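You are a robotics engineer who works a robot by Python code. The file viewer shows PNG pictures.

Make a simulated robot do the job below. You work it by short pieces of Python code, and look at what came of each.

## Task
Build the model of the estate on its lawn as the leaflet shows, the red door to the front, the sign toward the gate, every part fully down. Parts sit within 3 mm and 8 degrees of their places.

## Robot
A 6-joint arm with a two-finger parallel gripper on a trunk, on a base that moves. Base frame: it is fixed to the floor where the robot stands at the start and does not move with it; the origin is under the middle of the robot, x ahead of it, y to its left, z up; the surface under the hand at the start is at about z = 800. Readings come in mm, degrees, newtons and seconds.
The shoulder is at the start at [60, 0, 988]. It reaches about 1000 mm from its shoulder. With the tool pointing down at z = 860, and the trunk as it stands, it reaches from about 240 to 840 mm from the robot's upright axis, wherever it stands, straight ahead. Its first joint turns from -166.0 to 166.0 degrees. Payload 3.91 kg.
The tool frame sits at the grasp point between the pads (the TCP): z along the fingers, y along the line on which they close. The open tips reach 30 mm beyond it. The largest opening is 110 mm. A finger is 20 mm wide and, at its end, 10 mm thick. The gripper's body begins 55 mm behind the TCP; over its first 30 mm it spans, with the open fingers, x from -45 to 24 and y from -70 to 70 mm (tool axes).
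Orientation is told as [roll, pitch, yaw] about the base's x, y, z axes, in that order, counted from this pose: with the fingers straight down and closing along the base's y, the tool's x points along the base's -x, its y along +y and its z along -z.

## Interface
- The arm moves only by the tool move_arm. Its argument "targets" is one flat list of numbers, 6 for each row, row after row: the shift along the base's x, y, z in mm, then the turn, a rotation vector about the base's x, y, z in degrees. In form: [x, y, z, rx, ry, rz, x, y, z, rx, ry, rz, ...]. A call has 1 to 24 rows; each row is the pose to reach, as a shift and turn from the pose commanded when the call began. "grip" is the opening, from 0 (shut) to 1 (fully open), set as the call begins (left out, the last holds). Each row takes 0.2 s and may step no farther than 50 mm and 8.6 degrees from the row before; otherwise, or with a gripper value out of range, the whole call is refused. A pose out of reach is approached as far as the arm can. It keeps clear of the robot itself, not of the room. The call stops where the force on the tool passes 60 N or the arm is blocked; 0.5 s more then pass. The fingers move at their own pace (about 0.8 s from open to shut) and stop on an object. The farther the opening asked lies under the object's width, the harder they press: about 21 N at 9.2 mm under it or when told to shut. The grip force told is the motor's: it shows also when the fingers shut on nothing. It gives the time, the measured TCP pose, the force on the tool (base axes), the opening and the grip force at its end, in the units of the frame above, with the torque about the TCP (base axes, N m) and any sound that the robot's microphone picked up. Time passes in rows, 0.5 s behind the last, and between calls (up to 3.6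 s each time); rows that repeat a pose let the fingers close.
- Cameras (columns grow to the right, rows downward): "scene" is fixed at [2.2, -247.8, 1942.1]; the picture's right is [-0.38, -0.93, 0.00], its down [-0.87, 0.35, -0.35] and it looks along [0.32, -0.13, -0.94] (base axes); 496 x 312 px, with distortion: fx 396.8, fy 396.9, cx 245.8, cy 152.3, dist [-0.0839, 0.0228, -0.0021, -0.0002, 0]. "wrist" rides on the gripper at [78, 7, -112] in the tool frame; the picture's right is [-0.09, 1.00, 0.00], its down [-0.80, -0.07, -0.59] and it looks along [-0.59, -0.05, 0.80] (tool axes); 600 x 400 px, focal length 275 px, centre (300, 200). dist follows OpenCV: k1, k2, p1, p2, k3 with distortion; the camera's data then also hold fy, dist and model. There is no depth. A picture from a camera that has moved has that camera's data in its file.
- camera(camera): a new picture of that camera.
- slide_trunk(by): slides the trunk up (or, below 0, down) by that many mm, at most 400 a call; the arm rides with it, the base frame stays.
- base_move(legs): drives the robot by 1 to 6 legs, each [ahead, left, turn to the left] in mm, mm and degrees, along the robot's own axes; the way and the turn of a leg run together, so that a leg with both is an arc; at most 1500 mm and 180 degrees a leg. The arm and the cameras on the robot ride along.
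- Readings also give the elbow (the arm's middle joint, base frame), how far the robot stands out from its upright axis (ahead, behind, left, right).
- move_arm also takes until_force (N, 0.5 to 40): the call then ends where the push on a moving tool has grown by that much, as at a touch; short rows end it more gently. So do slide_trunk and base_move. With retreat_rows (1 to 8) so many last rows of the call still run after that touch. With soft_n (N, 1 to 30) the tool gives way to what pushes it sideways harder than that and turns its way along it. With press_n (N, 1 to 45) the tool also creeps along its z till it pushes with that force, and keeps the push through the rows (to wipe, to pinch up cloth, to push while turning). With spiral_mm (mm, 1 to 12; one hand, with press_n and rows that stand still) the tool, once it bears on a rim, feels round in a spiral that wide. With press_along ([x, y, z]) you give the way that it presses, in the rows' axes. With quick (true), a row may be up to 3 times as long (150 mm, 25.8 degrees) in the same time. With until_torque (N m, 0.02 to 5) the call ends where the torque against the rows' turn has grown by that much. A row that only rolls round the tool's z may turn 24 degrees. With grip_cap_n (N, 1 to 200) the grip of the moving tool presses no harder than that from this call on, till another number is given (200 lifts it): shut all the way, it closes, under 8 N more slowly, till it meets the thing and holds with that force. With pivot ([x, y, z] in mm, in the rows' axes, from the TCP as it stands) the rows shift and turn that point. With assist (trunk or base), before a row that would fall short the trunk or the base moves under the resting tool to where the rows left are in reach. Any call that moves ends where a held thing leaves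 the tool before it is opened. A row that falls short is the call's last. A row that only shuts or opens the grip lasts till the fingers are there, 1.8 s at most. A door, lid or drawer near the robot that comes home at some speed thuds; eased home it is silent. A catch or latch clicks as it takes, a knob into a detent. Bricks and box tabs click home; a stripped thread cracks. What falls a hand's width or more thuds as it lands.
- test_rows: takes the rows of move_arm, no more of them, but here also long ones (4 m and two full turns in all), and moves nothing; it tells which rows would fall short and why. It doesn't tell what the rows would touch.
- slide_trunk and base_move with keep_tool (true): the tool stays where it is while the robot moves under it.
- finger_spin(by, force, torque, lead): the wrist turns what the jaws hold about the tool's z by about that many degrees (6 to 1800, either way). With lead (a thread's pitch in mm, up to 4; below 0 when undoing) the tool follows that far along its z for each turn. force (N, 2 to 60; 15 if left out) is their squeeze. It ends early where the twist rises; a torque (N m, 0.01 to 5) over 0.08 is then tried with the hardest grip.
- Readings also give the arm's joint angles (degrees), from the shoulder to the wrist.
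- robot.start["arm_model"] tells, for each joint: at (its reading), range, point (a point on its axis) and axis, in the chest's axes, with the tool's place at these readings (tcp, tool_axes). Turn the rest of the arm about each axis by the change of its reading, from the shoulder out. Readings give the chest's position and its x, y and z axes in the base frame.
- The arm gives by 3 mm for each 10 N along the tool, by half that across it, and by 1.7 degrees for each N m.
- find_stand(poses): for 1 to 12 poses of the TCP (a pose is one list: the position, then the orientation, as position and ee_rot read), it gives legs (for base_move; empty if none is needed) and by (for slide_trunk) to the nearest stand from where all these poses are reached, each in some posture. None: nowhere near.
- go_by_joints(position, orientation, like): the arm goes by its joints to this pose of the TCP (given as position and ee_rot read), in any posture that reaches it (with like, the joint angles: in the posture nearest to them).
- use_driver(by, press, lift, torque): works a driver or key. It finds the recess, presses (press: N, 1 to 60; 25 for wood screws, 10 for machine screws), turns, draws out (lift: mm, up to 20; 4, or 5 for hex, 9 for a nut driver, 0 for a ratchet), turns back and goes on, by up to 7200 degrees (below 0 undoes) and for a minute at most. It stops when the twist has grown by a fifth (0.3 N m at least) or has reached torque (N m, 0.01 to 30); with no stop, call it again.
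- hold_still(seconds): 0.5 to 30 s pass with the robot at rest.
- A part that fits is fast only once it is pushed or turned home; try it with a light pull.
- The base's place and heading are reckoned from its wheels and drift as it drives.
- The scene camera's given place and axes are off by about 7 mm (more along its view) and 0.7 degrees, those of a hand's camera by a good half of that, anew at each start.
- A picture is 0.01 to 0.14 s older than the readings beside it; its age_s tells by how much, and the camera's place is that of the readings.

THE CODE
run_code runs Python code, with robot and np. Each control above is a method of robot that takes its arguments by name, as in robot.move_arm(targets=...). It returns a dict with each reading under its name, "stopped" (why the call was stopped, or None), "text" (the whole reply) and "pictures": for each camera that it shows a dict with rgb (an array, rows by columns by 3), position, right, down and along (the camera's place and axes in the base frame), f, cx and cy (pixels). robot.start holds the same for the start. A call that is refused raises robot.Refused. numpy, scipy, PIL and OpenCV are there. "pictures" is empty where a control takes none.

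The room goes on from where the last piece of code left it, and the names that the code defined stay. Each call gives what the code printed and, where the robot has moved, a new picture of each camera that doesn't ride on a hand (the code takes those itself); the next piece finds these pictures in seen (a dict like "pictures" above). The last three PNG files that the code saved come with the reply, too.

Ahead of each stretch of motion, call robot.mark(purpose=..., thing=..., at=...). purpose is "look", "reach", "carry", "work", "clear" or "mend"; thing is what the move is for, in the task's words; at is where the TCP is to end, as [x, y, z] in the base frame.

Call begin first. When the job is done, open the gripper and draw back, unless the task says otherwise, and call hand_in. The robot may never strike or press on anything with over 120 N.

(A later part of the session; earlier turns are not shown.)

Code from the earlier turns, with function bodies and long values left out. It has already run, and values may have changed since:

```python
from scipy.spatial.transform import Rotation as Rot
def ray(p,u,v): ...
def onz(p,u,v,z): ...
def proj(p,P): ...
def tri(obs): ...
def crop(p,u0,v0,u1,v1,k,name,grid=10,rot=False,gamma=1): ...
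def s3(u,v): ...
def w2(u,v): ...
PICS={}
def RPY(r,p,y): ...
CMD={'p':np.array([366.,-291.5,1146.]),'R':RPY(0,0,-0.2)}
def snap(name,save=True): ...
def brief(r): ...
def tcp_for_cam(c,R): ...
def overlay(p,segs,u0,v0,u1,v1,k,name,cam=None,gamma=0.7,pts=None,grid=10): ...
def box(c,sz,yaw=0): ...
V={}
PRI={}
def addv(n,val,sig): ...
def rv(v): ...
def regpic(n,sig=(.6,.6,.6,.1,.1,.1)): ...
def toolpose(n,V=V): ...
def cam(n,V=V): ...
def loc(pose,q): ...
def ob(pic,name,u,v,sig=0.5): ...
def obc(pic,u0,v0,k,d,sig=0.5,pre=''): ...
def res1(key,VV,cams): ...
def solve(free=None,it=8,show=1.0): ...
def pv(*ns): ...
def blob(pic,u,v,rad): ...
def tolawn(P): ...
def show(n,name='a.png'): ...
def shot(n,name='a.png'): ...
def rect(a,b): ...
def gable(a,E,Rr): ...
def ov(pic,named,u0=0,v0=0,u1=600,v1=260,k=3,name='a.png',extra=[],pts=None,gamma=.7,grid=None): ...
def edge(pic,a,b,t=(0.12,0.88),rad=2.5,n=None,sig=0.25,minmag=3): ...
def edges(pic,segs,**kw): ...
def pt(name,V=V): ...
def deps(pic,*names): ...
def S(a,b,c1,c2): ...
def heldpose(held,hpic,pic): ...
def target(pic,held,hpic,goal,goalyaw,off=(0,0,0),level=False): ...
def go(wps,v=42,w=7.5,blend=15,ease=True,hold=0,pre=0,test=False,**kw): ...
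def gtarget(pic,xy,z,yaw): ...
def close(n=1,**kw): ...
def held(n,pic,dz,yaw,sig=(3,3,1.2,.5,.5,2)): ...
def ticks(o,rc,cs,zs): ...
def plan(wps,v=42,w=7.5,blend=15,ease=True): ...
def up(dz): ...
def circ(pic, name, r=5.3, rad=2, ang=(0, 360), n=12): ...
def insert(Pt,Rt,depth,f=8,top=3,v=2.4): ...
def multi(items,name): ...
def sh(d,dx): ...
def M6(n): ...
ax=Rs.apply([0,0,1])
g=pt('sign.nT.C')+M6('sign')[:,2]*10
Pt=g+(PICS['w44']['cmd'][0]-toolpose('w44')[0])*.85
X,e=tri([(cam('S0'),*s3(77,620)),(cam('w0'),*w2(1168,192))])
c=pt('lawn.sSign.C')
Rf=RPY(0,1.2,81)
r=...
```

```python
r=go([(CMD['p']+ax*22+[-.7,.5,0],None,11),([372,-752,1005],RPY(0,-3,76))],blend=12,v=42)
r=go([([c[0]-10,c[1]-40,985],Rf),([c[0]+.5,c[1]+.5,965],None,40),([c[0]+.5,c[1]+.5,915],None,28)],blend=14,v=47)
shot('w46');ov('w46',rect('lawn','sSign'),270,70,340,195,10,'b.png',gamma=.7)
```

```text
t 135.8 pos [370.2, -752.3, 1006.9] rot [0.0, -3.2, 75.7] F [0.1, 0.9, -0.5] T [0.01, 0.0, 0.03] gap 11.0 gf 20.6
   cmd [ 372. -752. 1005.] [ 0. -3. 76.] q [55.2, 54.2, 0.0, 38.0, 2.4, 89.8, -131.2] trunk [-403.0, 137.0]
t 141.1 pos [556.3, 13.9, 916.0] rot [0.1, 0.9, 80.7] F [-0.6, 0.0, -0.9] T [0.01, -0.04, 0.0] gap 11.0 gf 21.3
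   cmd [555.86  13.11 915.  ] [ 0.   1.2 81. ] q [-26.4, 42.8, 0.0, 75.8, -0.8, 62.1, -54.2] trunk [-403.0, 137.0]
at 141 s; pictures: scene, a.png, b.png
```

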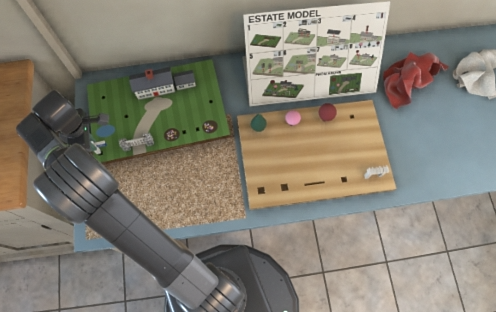

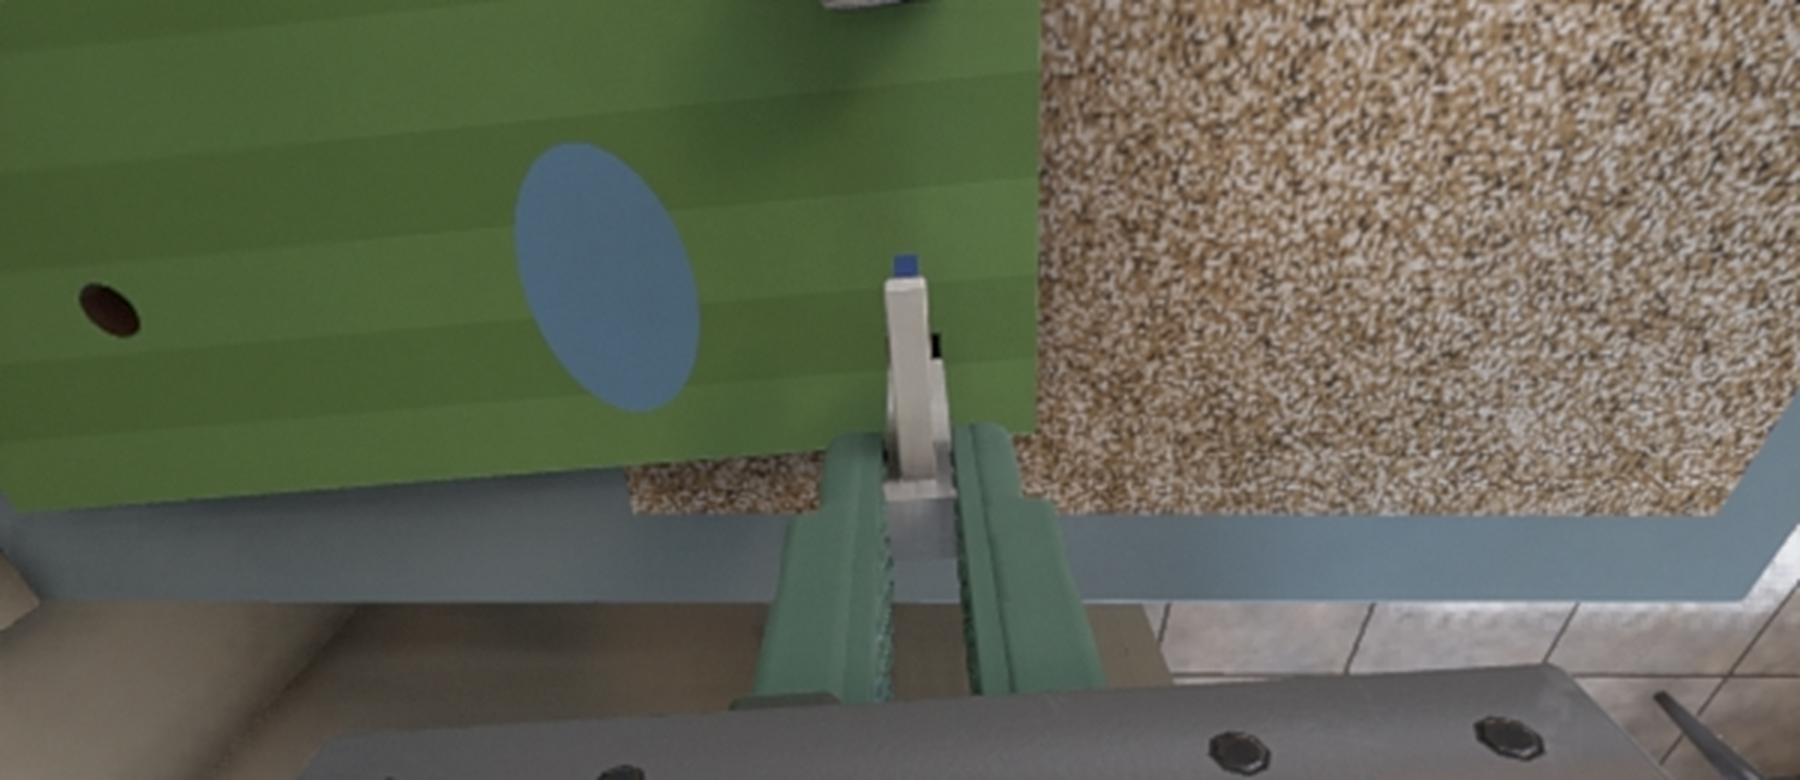

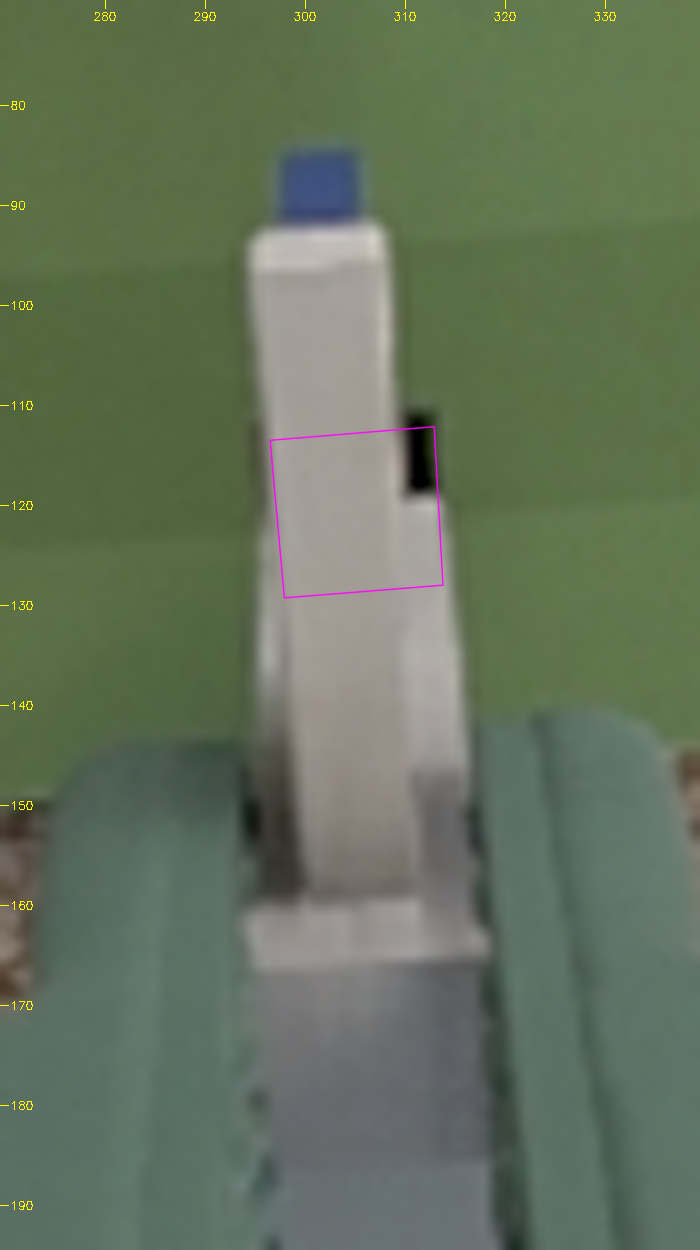

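```python
PRI['d_w46'][1][:3]=.9
P,T=toolpose('w45');dz=np.linalg.norm(P-V['sign'][:3]);print(dz)
held('signH','w46',dz,-9,sig=(3,3,.7,.6,.5,.5))
addv('nE',[12,12,-11.6],[.1,.1,.7]);PRI['nT']=(np.array([12,12,57]),np.array([.1,.1,2]))
PRI['sSign']=(np.array([12.8,12.8,0,-110,188.5]),np.array([.3,.3,1e-6,.3,5]));V['sSign'][:2]=12.8
obc('w46',270,70,10,{'signH.nE.FR':(442,492),'signH.nT.BR':(249,972),'signH.nT.FR':(490,956),'lawn.sSign.FR':(435,409),'lawn.sSign.BR':(252,421)},.5)
obc('w46',250,70,8,{'signH.nT.L':(467,931)},.5)
u,v=blob('w46',36.3,103,15);ob('w46','lawn.sRed.C',u,v,.3)
solve(show=2.3)
edges('w46',[S('lawn','la','BL','FL')],t=(.05,.6),rad=2.5)
edges('w46',[S('signH','nT','FR','BR')],t=(.2,.8),rad=1.5);edges('w46',[('signH.nE.FR','signH.nT.FR')],t=(.1,.55),rad=1.5)
edges('w43',[S('lawn','sSign','FR','BR')],t=(.2,.8),rad=2);edges('w43',[S('lawn','sSign','FR','FL'),S('lawn','sSign','BR','BL')],t=(.15,.55),rad=2,n=1)
solve(show=2.3);pv('signH','nE','nT','sSign','sRed','la','d_w46')
Pt,Rt=target('w46','signH','w46',pt('lawn.sSign.C'),V['lawn'][3],off=(0,0,V['nE'][2]))
```

```text
66.71146665180807
rms 0.5209612627920464
rms 0.521965094816673
signH [555.24  14.17 848.05   0.33   0.2   -9.05] +- [0.38 0.57 0.66 0.34 0.22 0.45]
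nE [ 12.    12.   -11.43] +- [0.1  0.1  0.67]
nT [12.05 12.   56.81] +- [0.08 0.09 0.37]
sSign [  12.82   12.8     0.   -109.89  187.75] +- [0.21 0.29 0.   0.23 0.35]
sRed [  9.     9.     0.    80.21 159.66] +- [3.   3.   0.   0.42 0.29]
la [279.59 419.41   0.  ] +- [0.37 0.56 0.  ]
d_w46 [-0.26  1.01 -0.24  0.02  0.04 -0.01] +- [0.4  0.4  0.51 0.1  0.09 0.08]
goal - part [  0.19  -1.57 -11.82] dyaw 0.04756470284472769 part rpy [ 0.3   0.25 -9.05]
target [556.06  11.53 903.18] [ 0.    1.2  81.05]
at 141 s; pictures: none, as the robot has not moved
```

```python
r=insert(Pt,Rt,17)
shot('w47');ov('w47',rect('lawn','sSign'),270,70,340,195,10,'b.png',gamma=.7)
```

```text
t 144.0 pos [555.5, 12.9, 894.0] rot [0.1, 0.9, 80.7] F [1.1, 0.6, -0.4] T [0.05, -0.08, -0.01] gap 11.0 gf 20.7
   > stopped in row 12: the force on the tool changed by as much as was asked; the commanded pose now lies on the row's line, as far along as the tool got
   cmd [556.06  11.53 893.2 ] [ 0.    1.2  81.05] q [-26.2, 44.6, 0.0, 77.0, -0.8, 59.0, -54.4] trunk [-403.0, 137.0]
sank 9.98463344297636
at 144 s; pictures: scene, a.png, b.png
```

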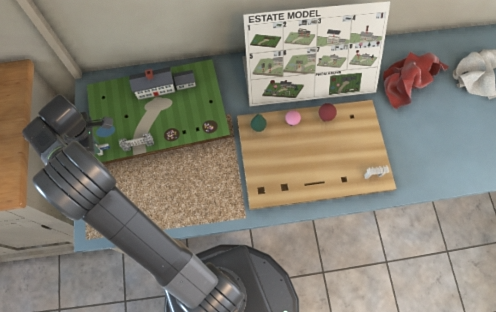

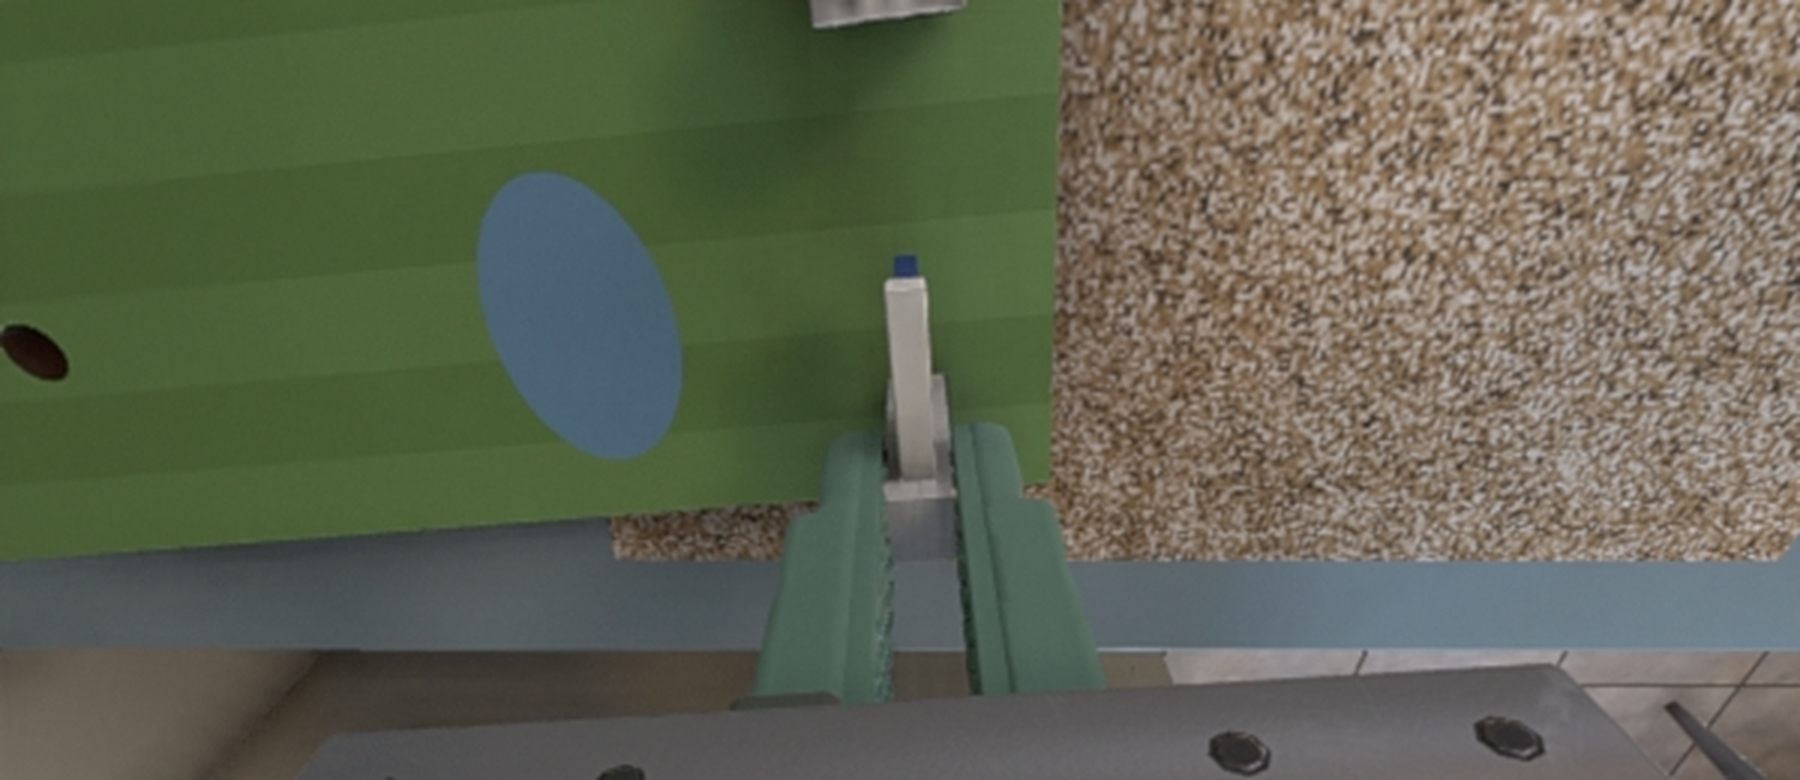

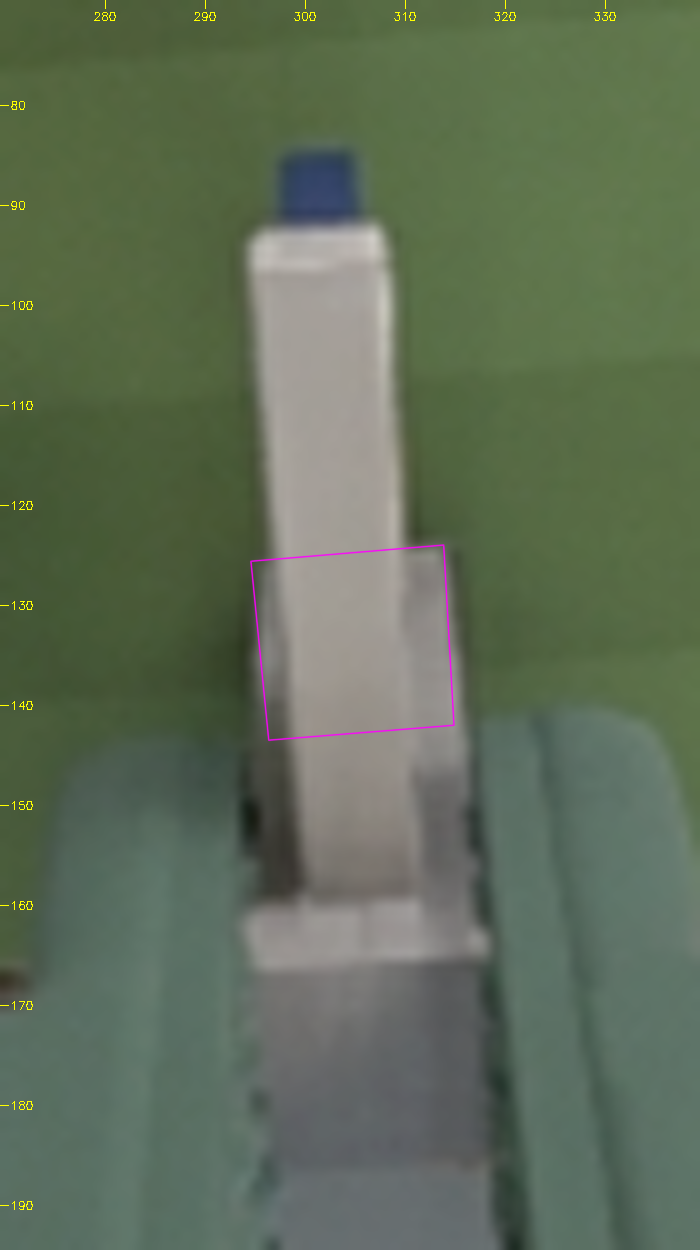

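```python
robot.mark(purpose='clear',thing='the sign',at=[556,12,940])
r=go([(up(46),None)],grip=42/110,pre=1,v=30)
shot('w48')
c=pt('lawn.sSign.C');addv('signL',list(c)+[0,0,-9],[.4,.4,2,4,2,1.5])
ov('w48',rect('signL','nT')+rect('lawn','sSign'),265,55,345,165,10,'b.png',gamma=.7)
c=V['arb'];zt=V['tray'][2]+V['aS'][2]
robot.mark(purpose='reach',thing='the arbour',at=[float(c[0]),float(c[1]),float(zt+14)])
wp=[([530,-40,960],None),([c[0]+10,c[1]+20,965],(0,0,75.4)),([c[0]+.5,c[1],zt+52],None,30)]
r=go(wp,blend=14,v=47)
shot('w49');ov('w49',rect('arb','aS')+rect('arb','aT')+rect('arb','aB'),260,65,360,200,8,'c.png',gamma=.9)
```

```text
t 146.1 pos [554.3, 10.4, 936.7] rot [0.1, 0.9, 80.7] F [-0.5, -0.2, 1.2] T [0.01, 0.01, 0.03] gap 41.9 gf 0.1
   cmd [556.06  11.53 939.2 ] [ 0.    1.2  81.05] q [-26.1, 41.1, 0.0, 74.9, -0.8, 64.7, -54.6] trunk [-403.0, 137.0]
t 151.5 pos [180.0, -723.4, 922.9] rot [-0.1, -0.1, 75.6] F [-0.4, 0.6, -0.1] T [0.02, 0.0, -0.01] gap 41.9 gf 0.0
   cmd [ 180.96 -724.95  923.27] [ 0.   0.  75.4] q [68.6, 44.6, 0.0, 70.8, 0.1, 64.6, -144.5] trunk [-403.0, 137.0]
at 152 s; pictures: scene, b.png, a.png, c.png
```

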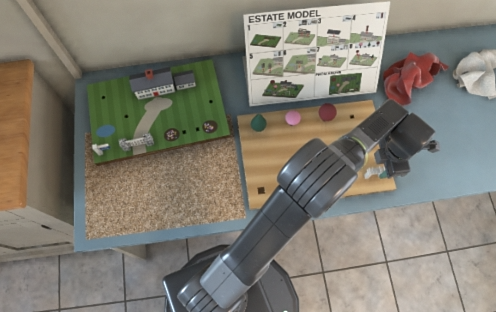

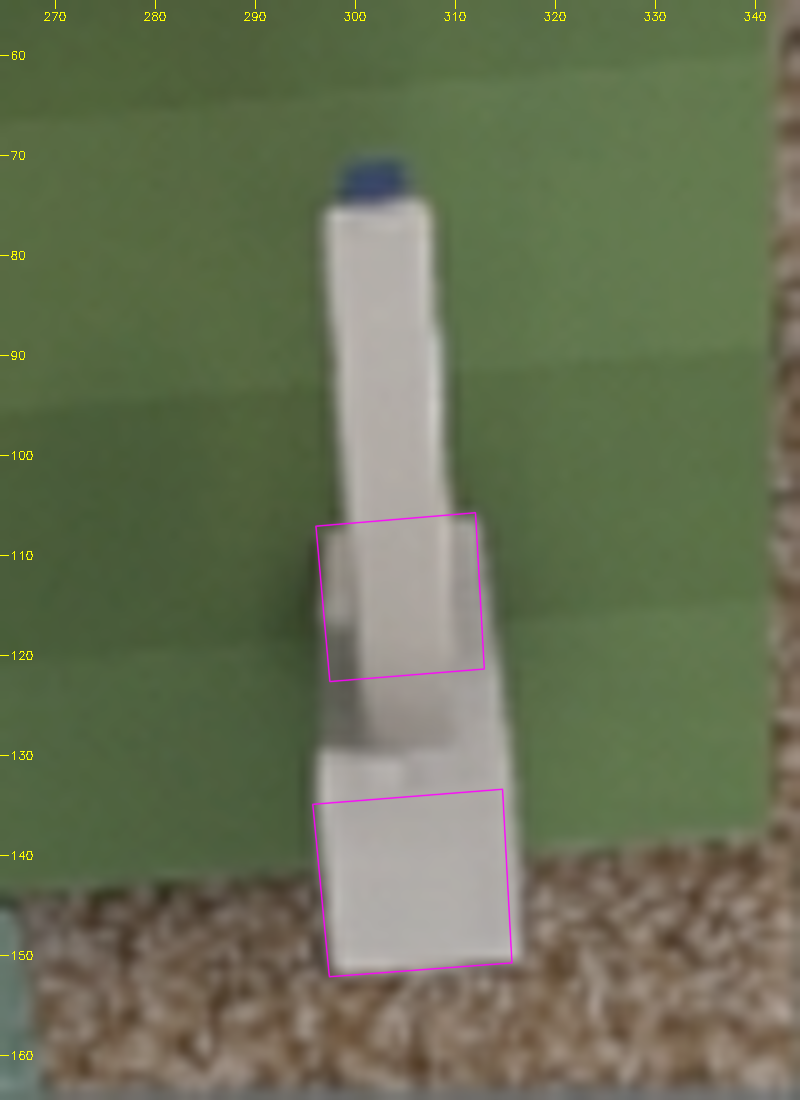

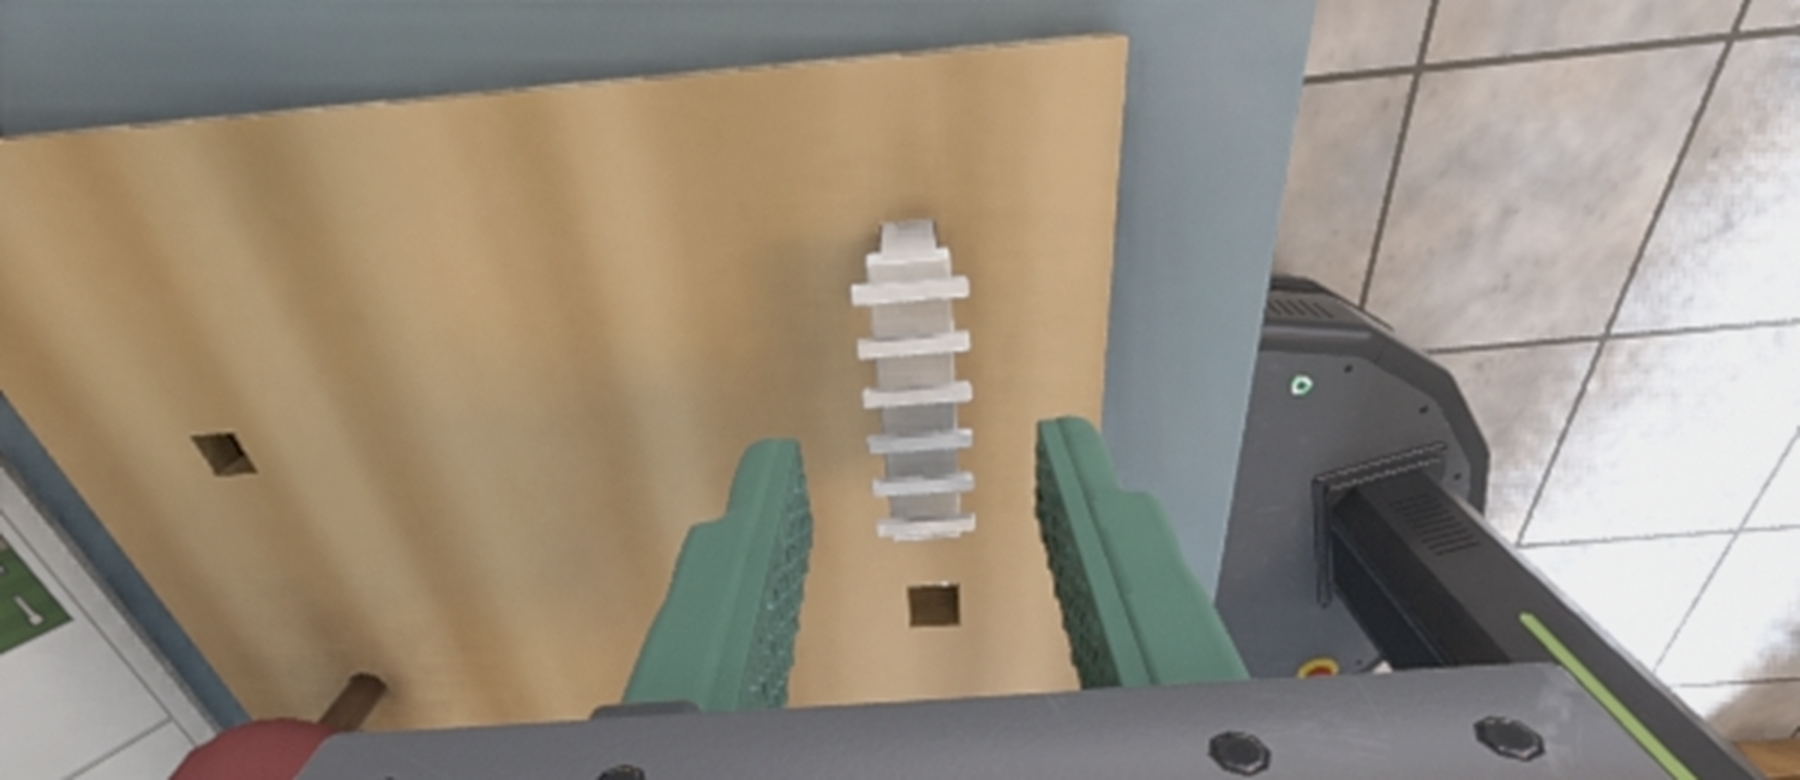

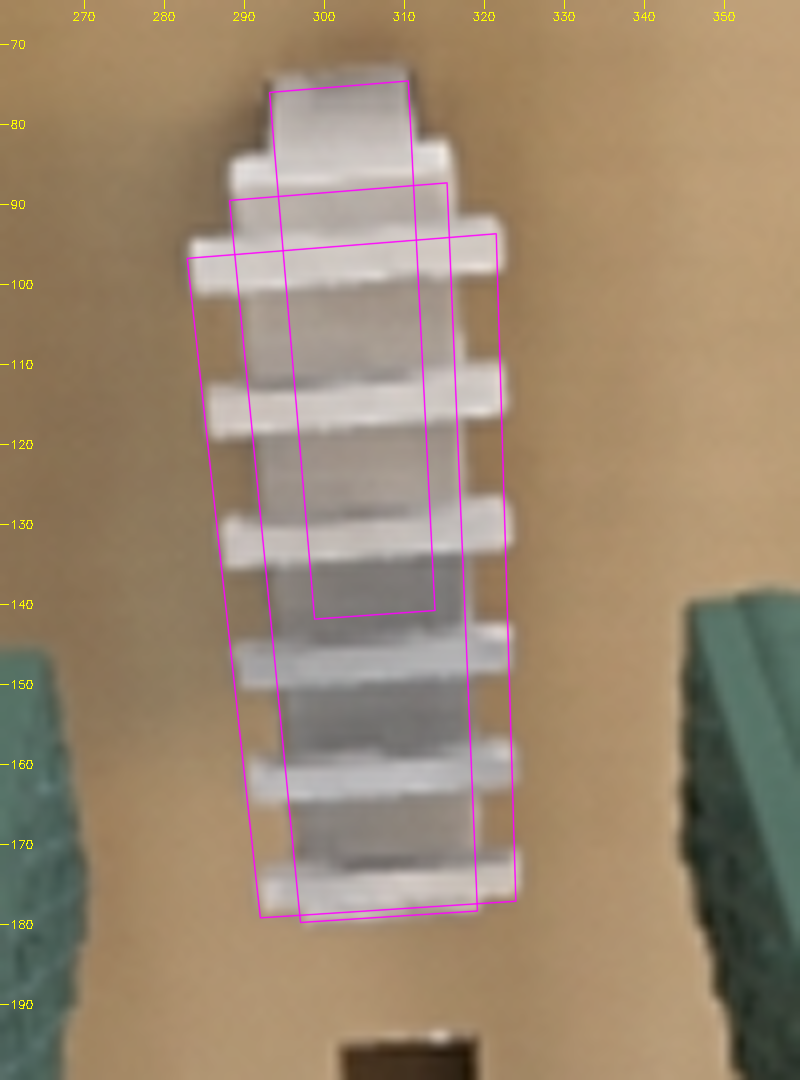

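```python
PRI['d_w49'][1][:3]=.9
obc('w49',260,65,8,{'aS.BL':(261,916),'aS.FL':(522,899),'aB.FR':(413,64),'aB.BR':(267,75),'aT.BR':(231,194),'aT.FR':(453,176)},.6,pre='arb.')
obc('w49',0,0,3,{'tray.tr.FR':(1127,39)},.7)
edges('w49',rect('chim','cS'),t=(.2,.8),rad=2.5)
edges('w49',[S('tray','tr','FR','FL')],t=(.02,.22),rad=2.5)
solve(show=2.3);pv('arb','aS','aT','aB','d_w49')
Pt,Rt=gtarget('w49',V['arb'],V['tray'][2]+V['aS'][2]+12,V['arb'][2]+90)
r=go([(Pt,Rt)],v=20)
assert not r['stopped'] and abs(r['ft_force'][2])<3
r=close()
shot('w50');ov('w50',rect('arb','aS')+rect('arb','aB'),250,70,370,235,7,'b.png',gamma=.9)
```

```text
rms 0.5240130354874301
arb [ 180.38 -725.24  -14.6 ] +- [0.28 0.31 0.19]
aS [22.05 55.53 55.53] +- [0.31 0.45 0.42]
aT [15.66 60.81 52.01] +- [0.36 0.88 0.96]
aB [12.93 52.87  0.  ] +- [0.35 0.37 0.  ]
d_w49 [ 0.42  0.27 -0.86 -0.   -0.01 -0.02] +- [0.35 0.48 0.51 0.09 0.09 0.08]
cmd-actual [ 0.   -1.39  1.28] dyaw 0.10585230463489381 -> [ 180.39 -726.63  884.3 ]
t 152.6 pos [179.4, -725.5, 883.4] rot [0.0, -0.2, 75.6] F [0.4, -0.1, 1.0] T [0.0, 0.02, -0.02] gap 41.9 gf 0.1
   cmd [ 180.39 -726.63  884.3 ] [ 0.    0.   75.29] q [68.9, 47.9, 0.0, 72.0, 0.2, 60.2, -144.7] trunk [-403.0, 137.0]
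t 153.8 pos [179.5, -725.7, 883.3] rot [0.1, -0.1, 75.2] F [-0.2, 0.5, -1.4] T [0.02, 0.02, 0.0] gap 14.9 gf 20.4
   > mean force: [0.02, -0.18, 0.02]
   cmd [ 180.39 -726.63  884.3 ] [ 0.    0.   75.29] q [68.8, 47.9, 0.0, 72.0, -0.1, 60.0, -144.2] trunk [-403.0, 137.0]
at 154 s; pictures: scene, a.png, b.png
```

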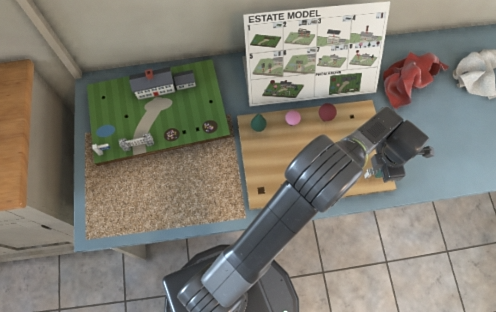

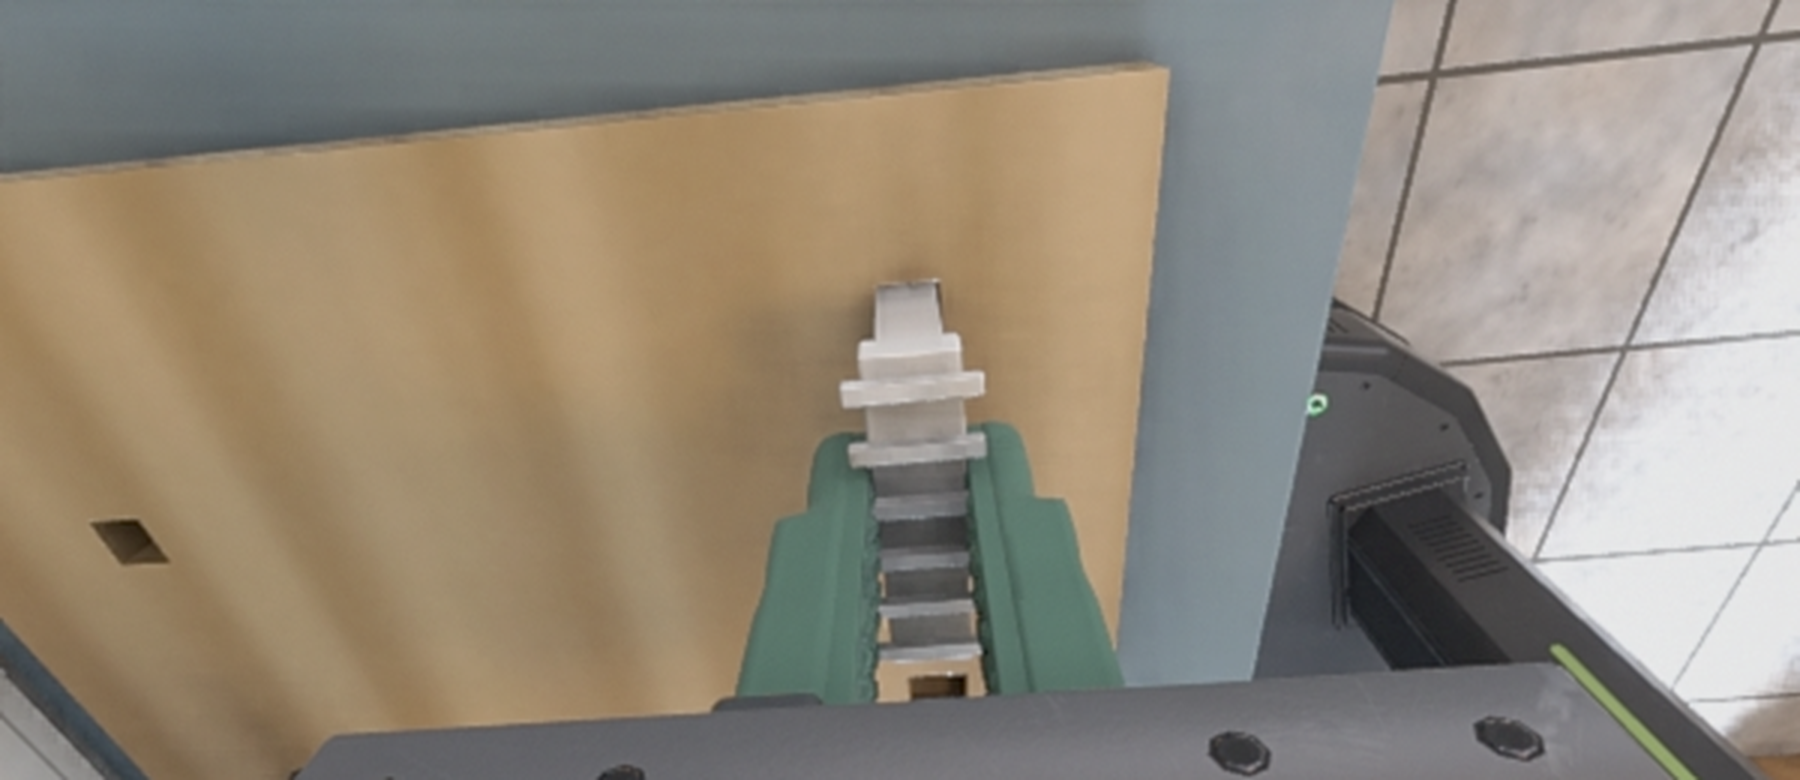

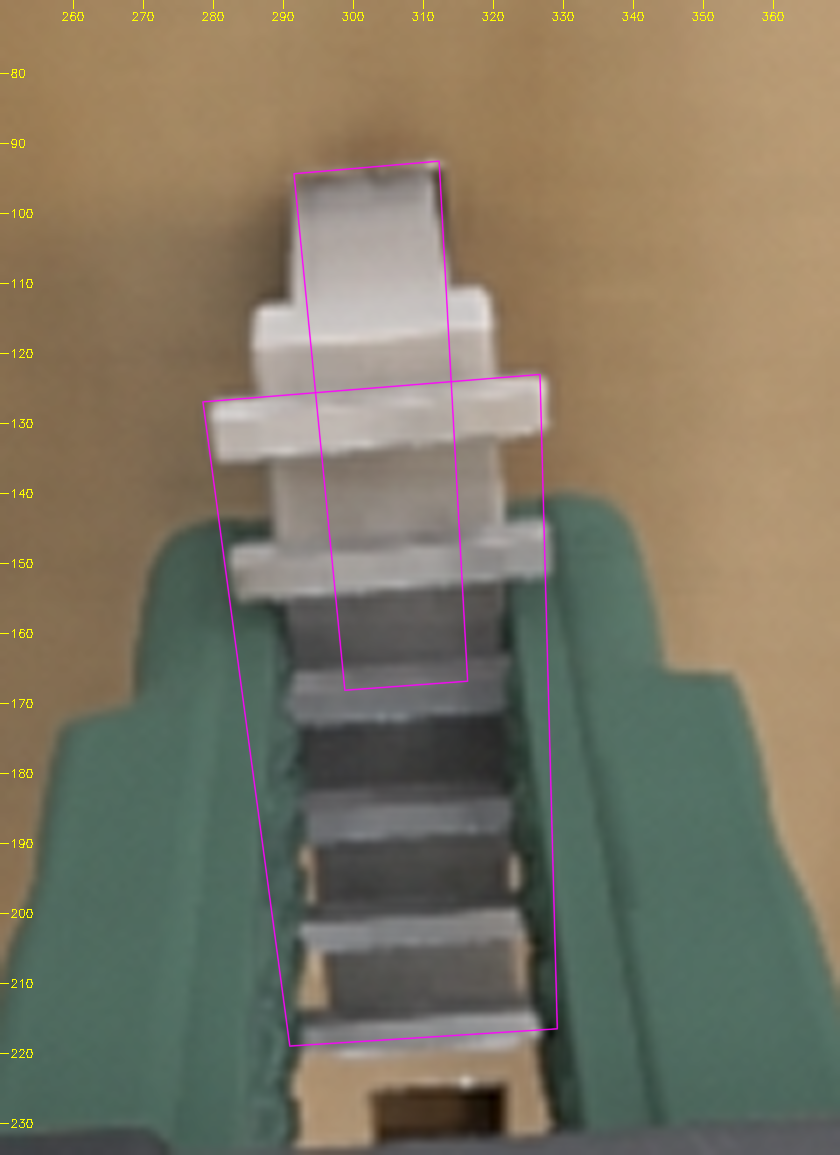

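```python
c=(pt('lawn.sA1.C')+pt('lawn.sA2.C'))/2;print(c)
robot.mark(purpose='carry',thing='the arbour',at=[float(c[0]),float(c[1]),892])
r=go([(up(22),None,11),(up(95)+[8,12,0],None),([c[0]-8,c[1]-12,985],(0,0,81)),([c[0]+.5,c[1]-.5,914],None,28)],blend=14,v=46)
shot('w51');ov('w51',rect('lawn','sA1')+rect('lawn','sA2'),260,65,350,230,8,'b.png',gamma=.8)
```

```text
[ 520.91 -268.26  824.83]
t 158.9 pos [520.5, -267.8, 911.7] rot [0.2, 0.1, 80.9] F [0.0, 0.0, 0.3] T [0.0, -0.02, 0.03] gap 14.9 gf 20.9
   cmd [ 521.41 -268.76  914.  ] [ 0.  0. 81.] q [4.0, 37.1, 0.0, 86.7, -0.2, 56.3, -84.9] trunk [-403.0, 137.0]
at 159 s; pictures: scene, a.png, b.png
```

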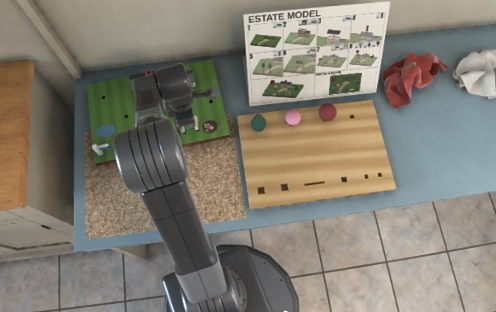

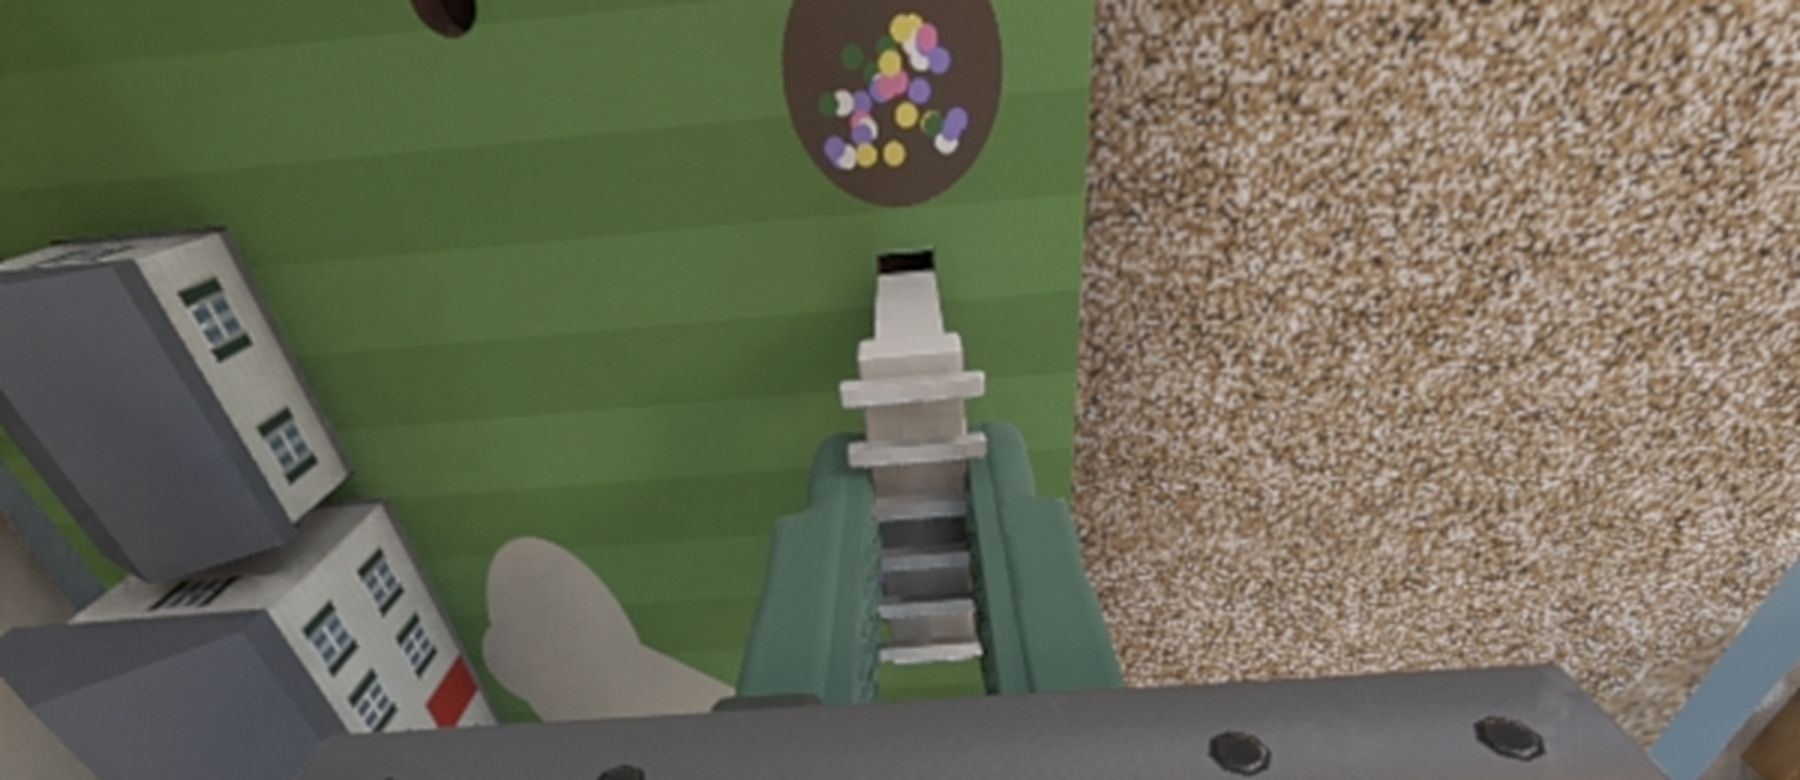

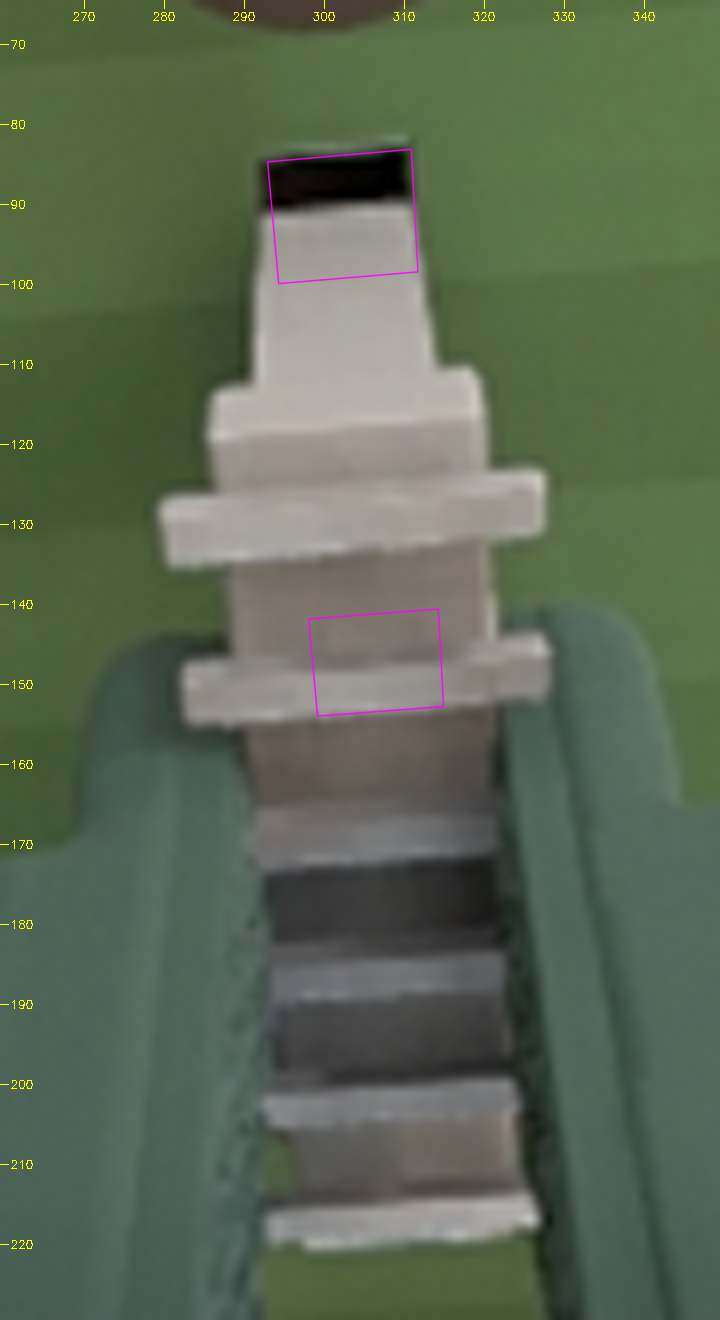

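```python
PRI['d_w51'][1][:3]=.9
held('arbH','w51',toolpose('w50')[0][2]-V['tray'][2],-9,sig=(3,3,.7,.4,.5,.5))
addv('aE',[12,52,-12],[.15,.15,.5])
obc('w51',260,65,8,{'arbH.aE.BR':(262,213),'arbH.aE.FR':(412,201),'arbH.aT.BR':(208,445),'arbH.aT.FR':(487,423),'arbH.aS.FL':(543,1224),'lawn.sA2.BR':(261,160),'lawn.sA2.FR':(409,148)},.5)
solve(show=2.3)
edges('w51',[S('arbH','aE','FR','BR'),S('arbH','aT','FR','BR'),S('lawn','sA2','FR','BR')],t=(.2,.8),rad=1.5)
edges('w51',[S('arbH','aT','FR','FL'),S('arbH','aT','BR','BL')],t=(.13,.23),rad=1.5,n=1)
edges('w51',[S('arbH','aT','FL','BL')],t=(.2,.8),rad=1.5);edges('w49',[S('arb','aT','FL','BL'),S('arb','aT','FR','BR')],t=(.2,.8),rad=1.5)
solve(show=2.3);pv('arbH','aE','aT','sA1','sA2','d_w51')
c=(pt('lawn.sA1.C')+pt('lawn.sA2.C'))/2
Pt,Rt=target('w51','arbH','w51',c,V['lawn'][3],off=(0,0,V['aE'][2]))
assert np.linalg.norm((Pt-CMD['p'])[:2])<3.2
r=insert(Pt,Rt,13)
shot('w52');ov('w52',rect('lawn','sA2'),260,65,350,230,8,'b.png',gamma=.8)
```

```text
rms 0.5247051055516172
rms 0.5319467971191049
arbH [ 521.46 -266.33  844.96   -0.14   -0.37   -9.6 ] +- [0.38 0.38 0.59 0.21 0.22 0.31]
aE [ 12.03  52.   -12.  ] +- [0.14 0.15 0.48]
aT [15.93 61.38 52.58] +- [0.15 0.24 0.33]
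sA1 [  12.49   10.36    0.   -100.02  -74.12] +- [0.11 0.11 0.   0.18 0.31]
sA2 [  12.26   10.19    0.    -99.96 -116.14] +- [0.13 0.16 0.   0.21 0.33]
d_w51 [-0.24  0.14 -0.24  0.01  0.02  0.02] +- [0.35 0.36 0.64 0.1  0.1  0.1 ]
goal - part [-0.62 -1.94 -8.18] dyaw 0.5996971586237265 part rpy [-0.08 -0.39 -9.6 ]
target [ 520.81 -270.71  905.82] [ 0.   0.  81.6]
t 161.8 pos [519.5, -270.0, 891.8] rot [0.4, 0.1, 81.4] F [-0.1, 0.2, 0.4] T [-0.02, -0.01, 0.0] gap 14.9 gf 21.0
   > stopped in row 12: the force on the tool changed by as much as was asked; the commanded pose now lies on the row's line, as far along as the tool got
   cmd [ 520.81 -270.71  890.99] [ 0.   0.  81.6] q [4.2, 39.1, 0.0, 87.5, -0.2, 53.7, -85.7] trunk [-403.0, 137.0]
sank 14.827548662089043
at 162 s; pictures: scene, a.png, b.png
```

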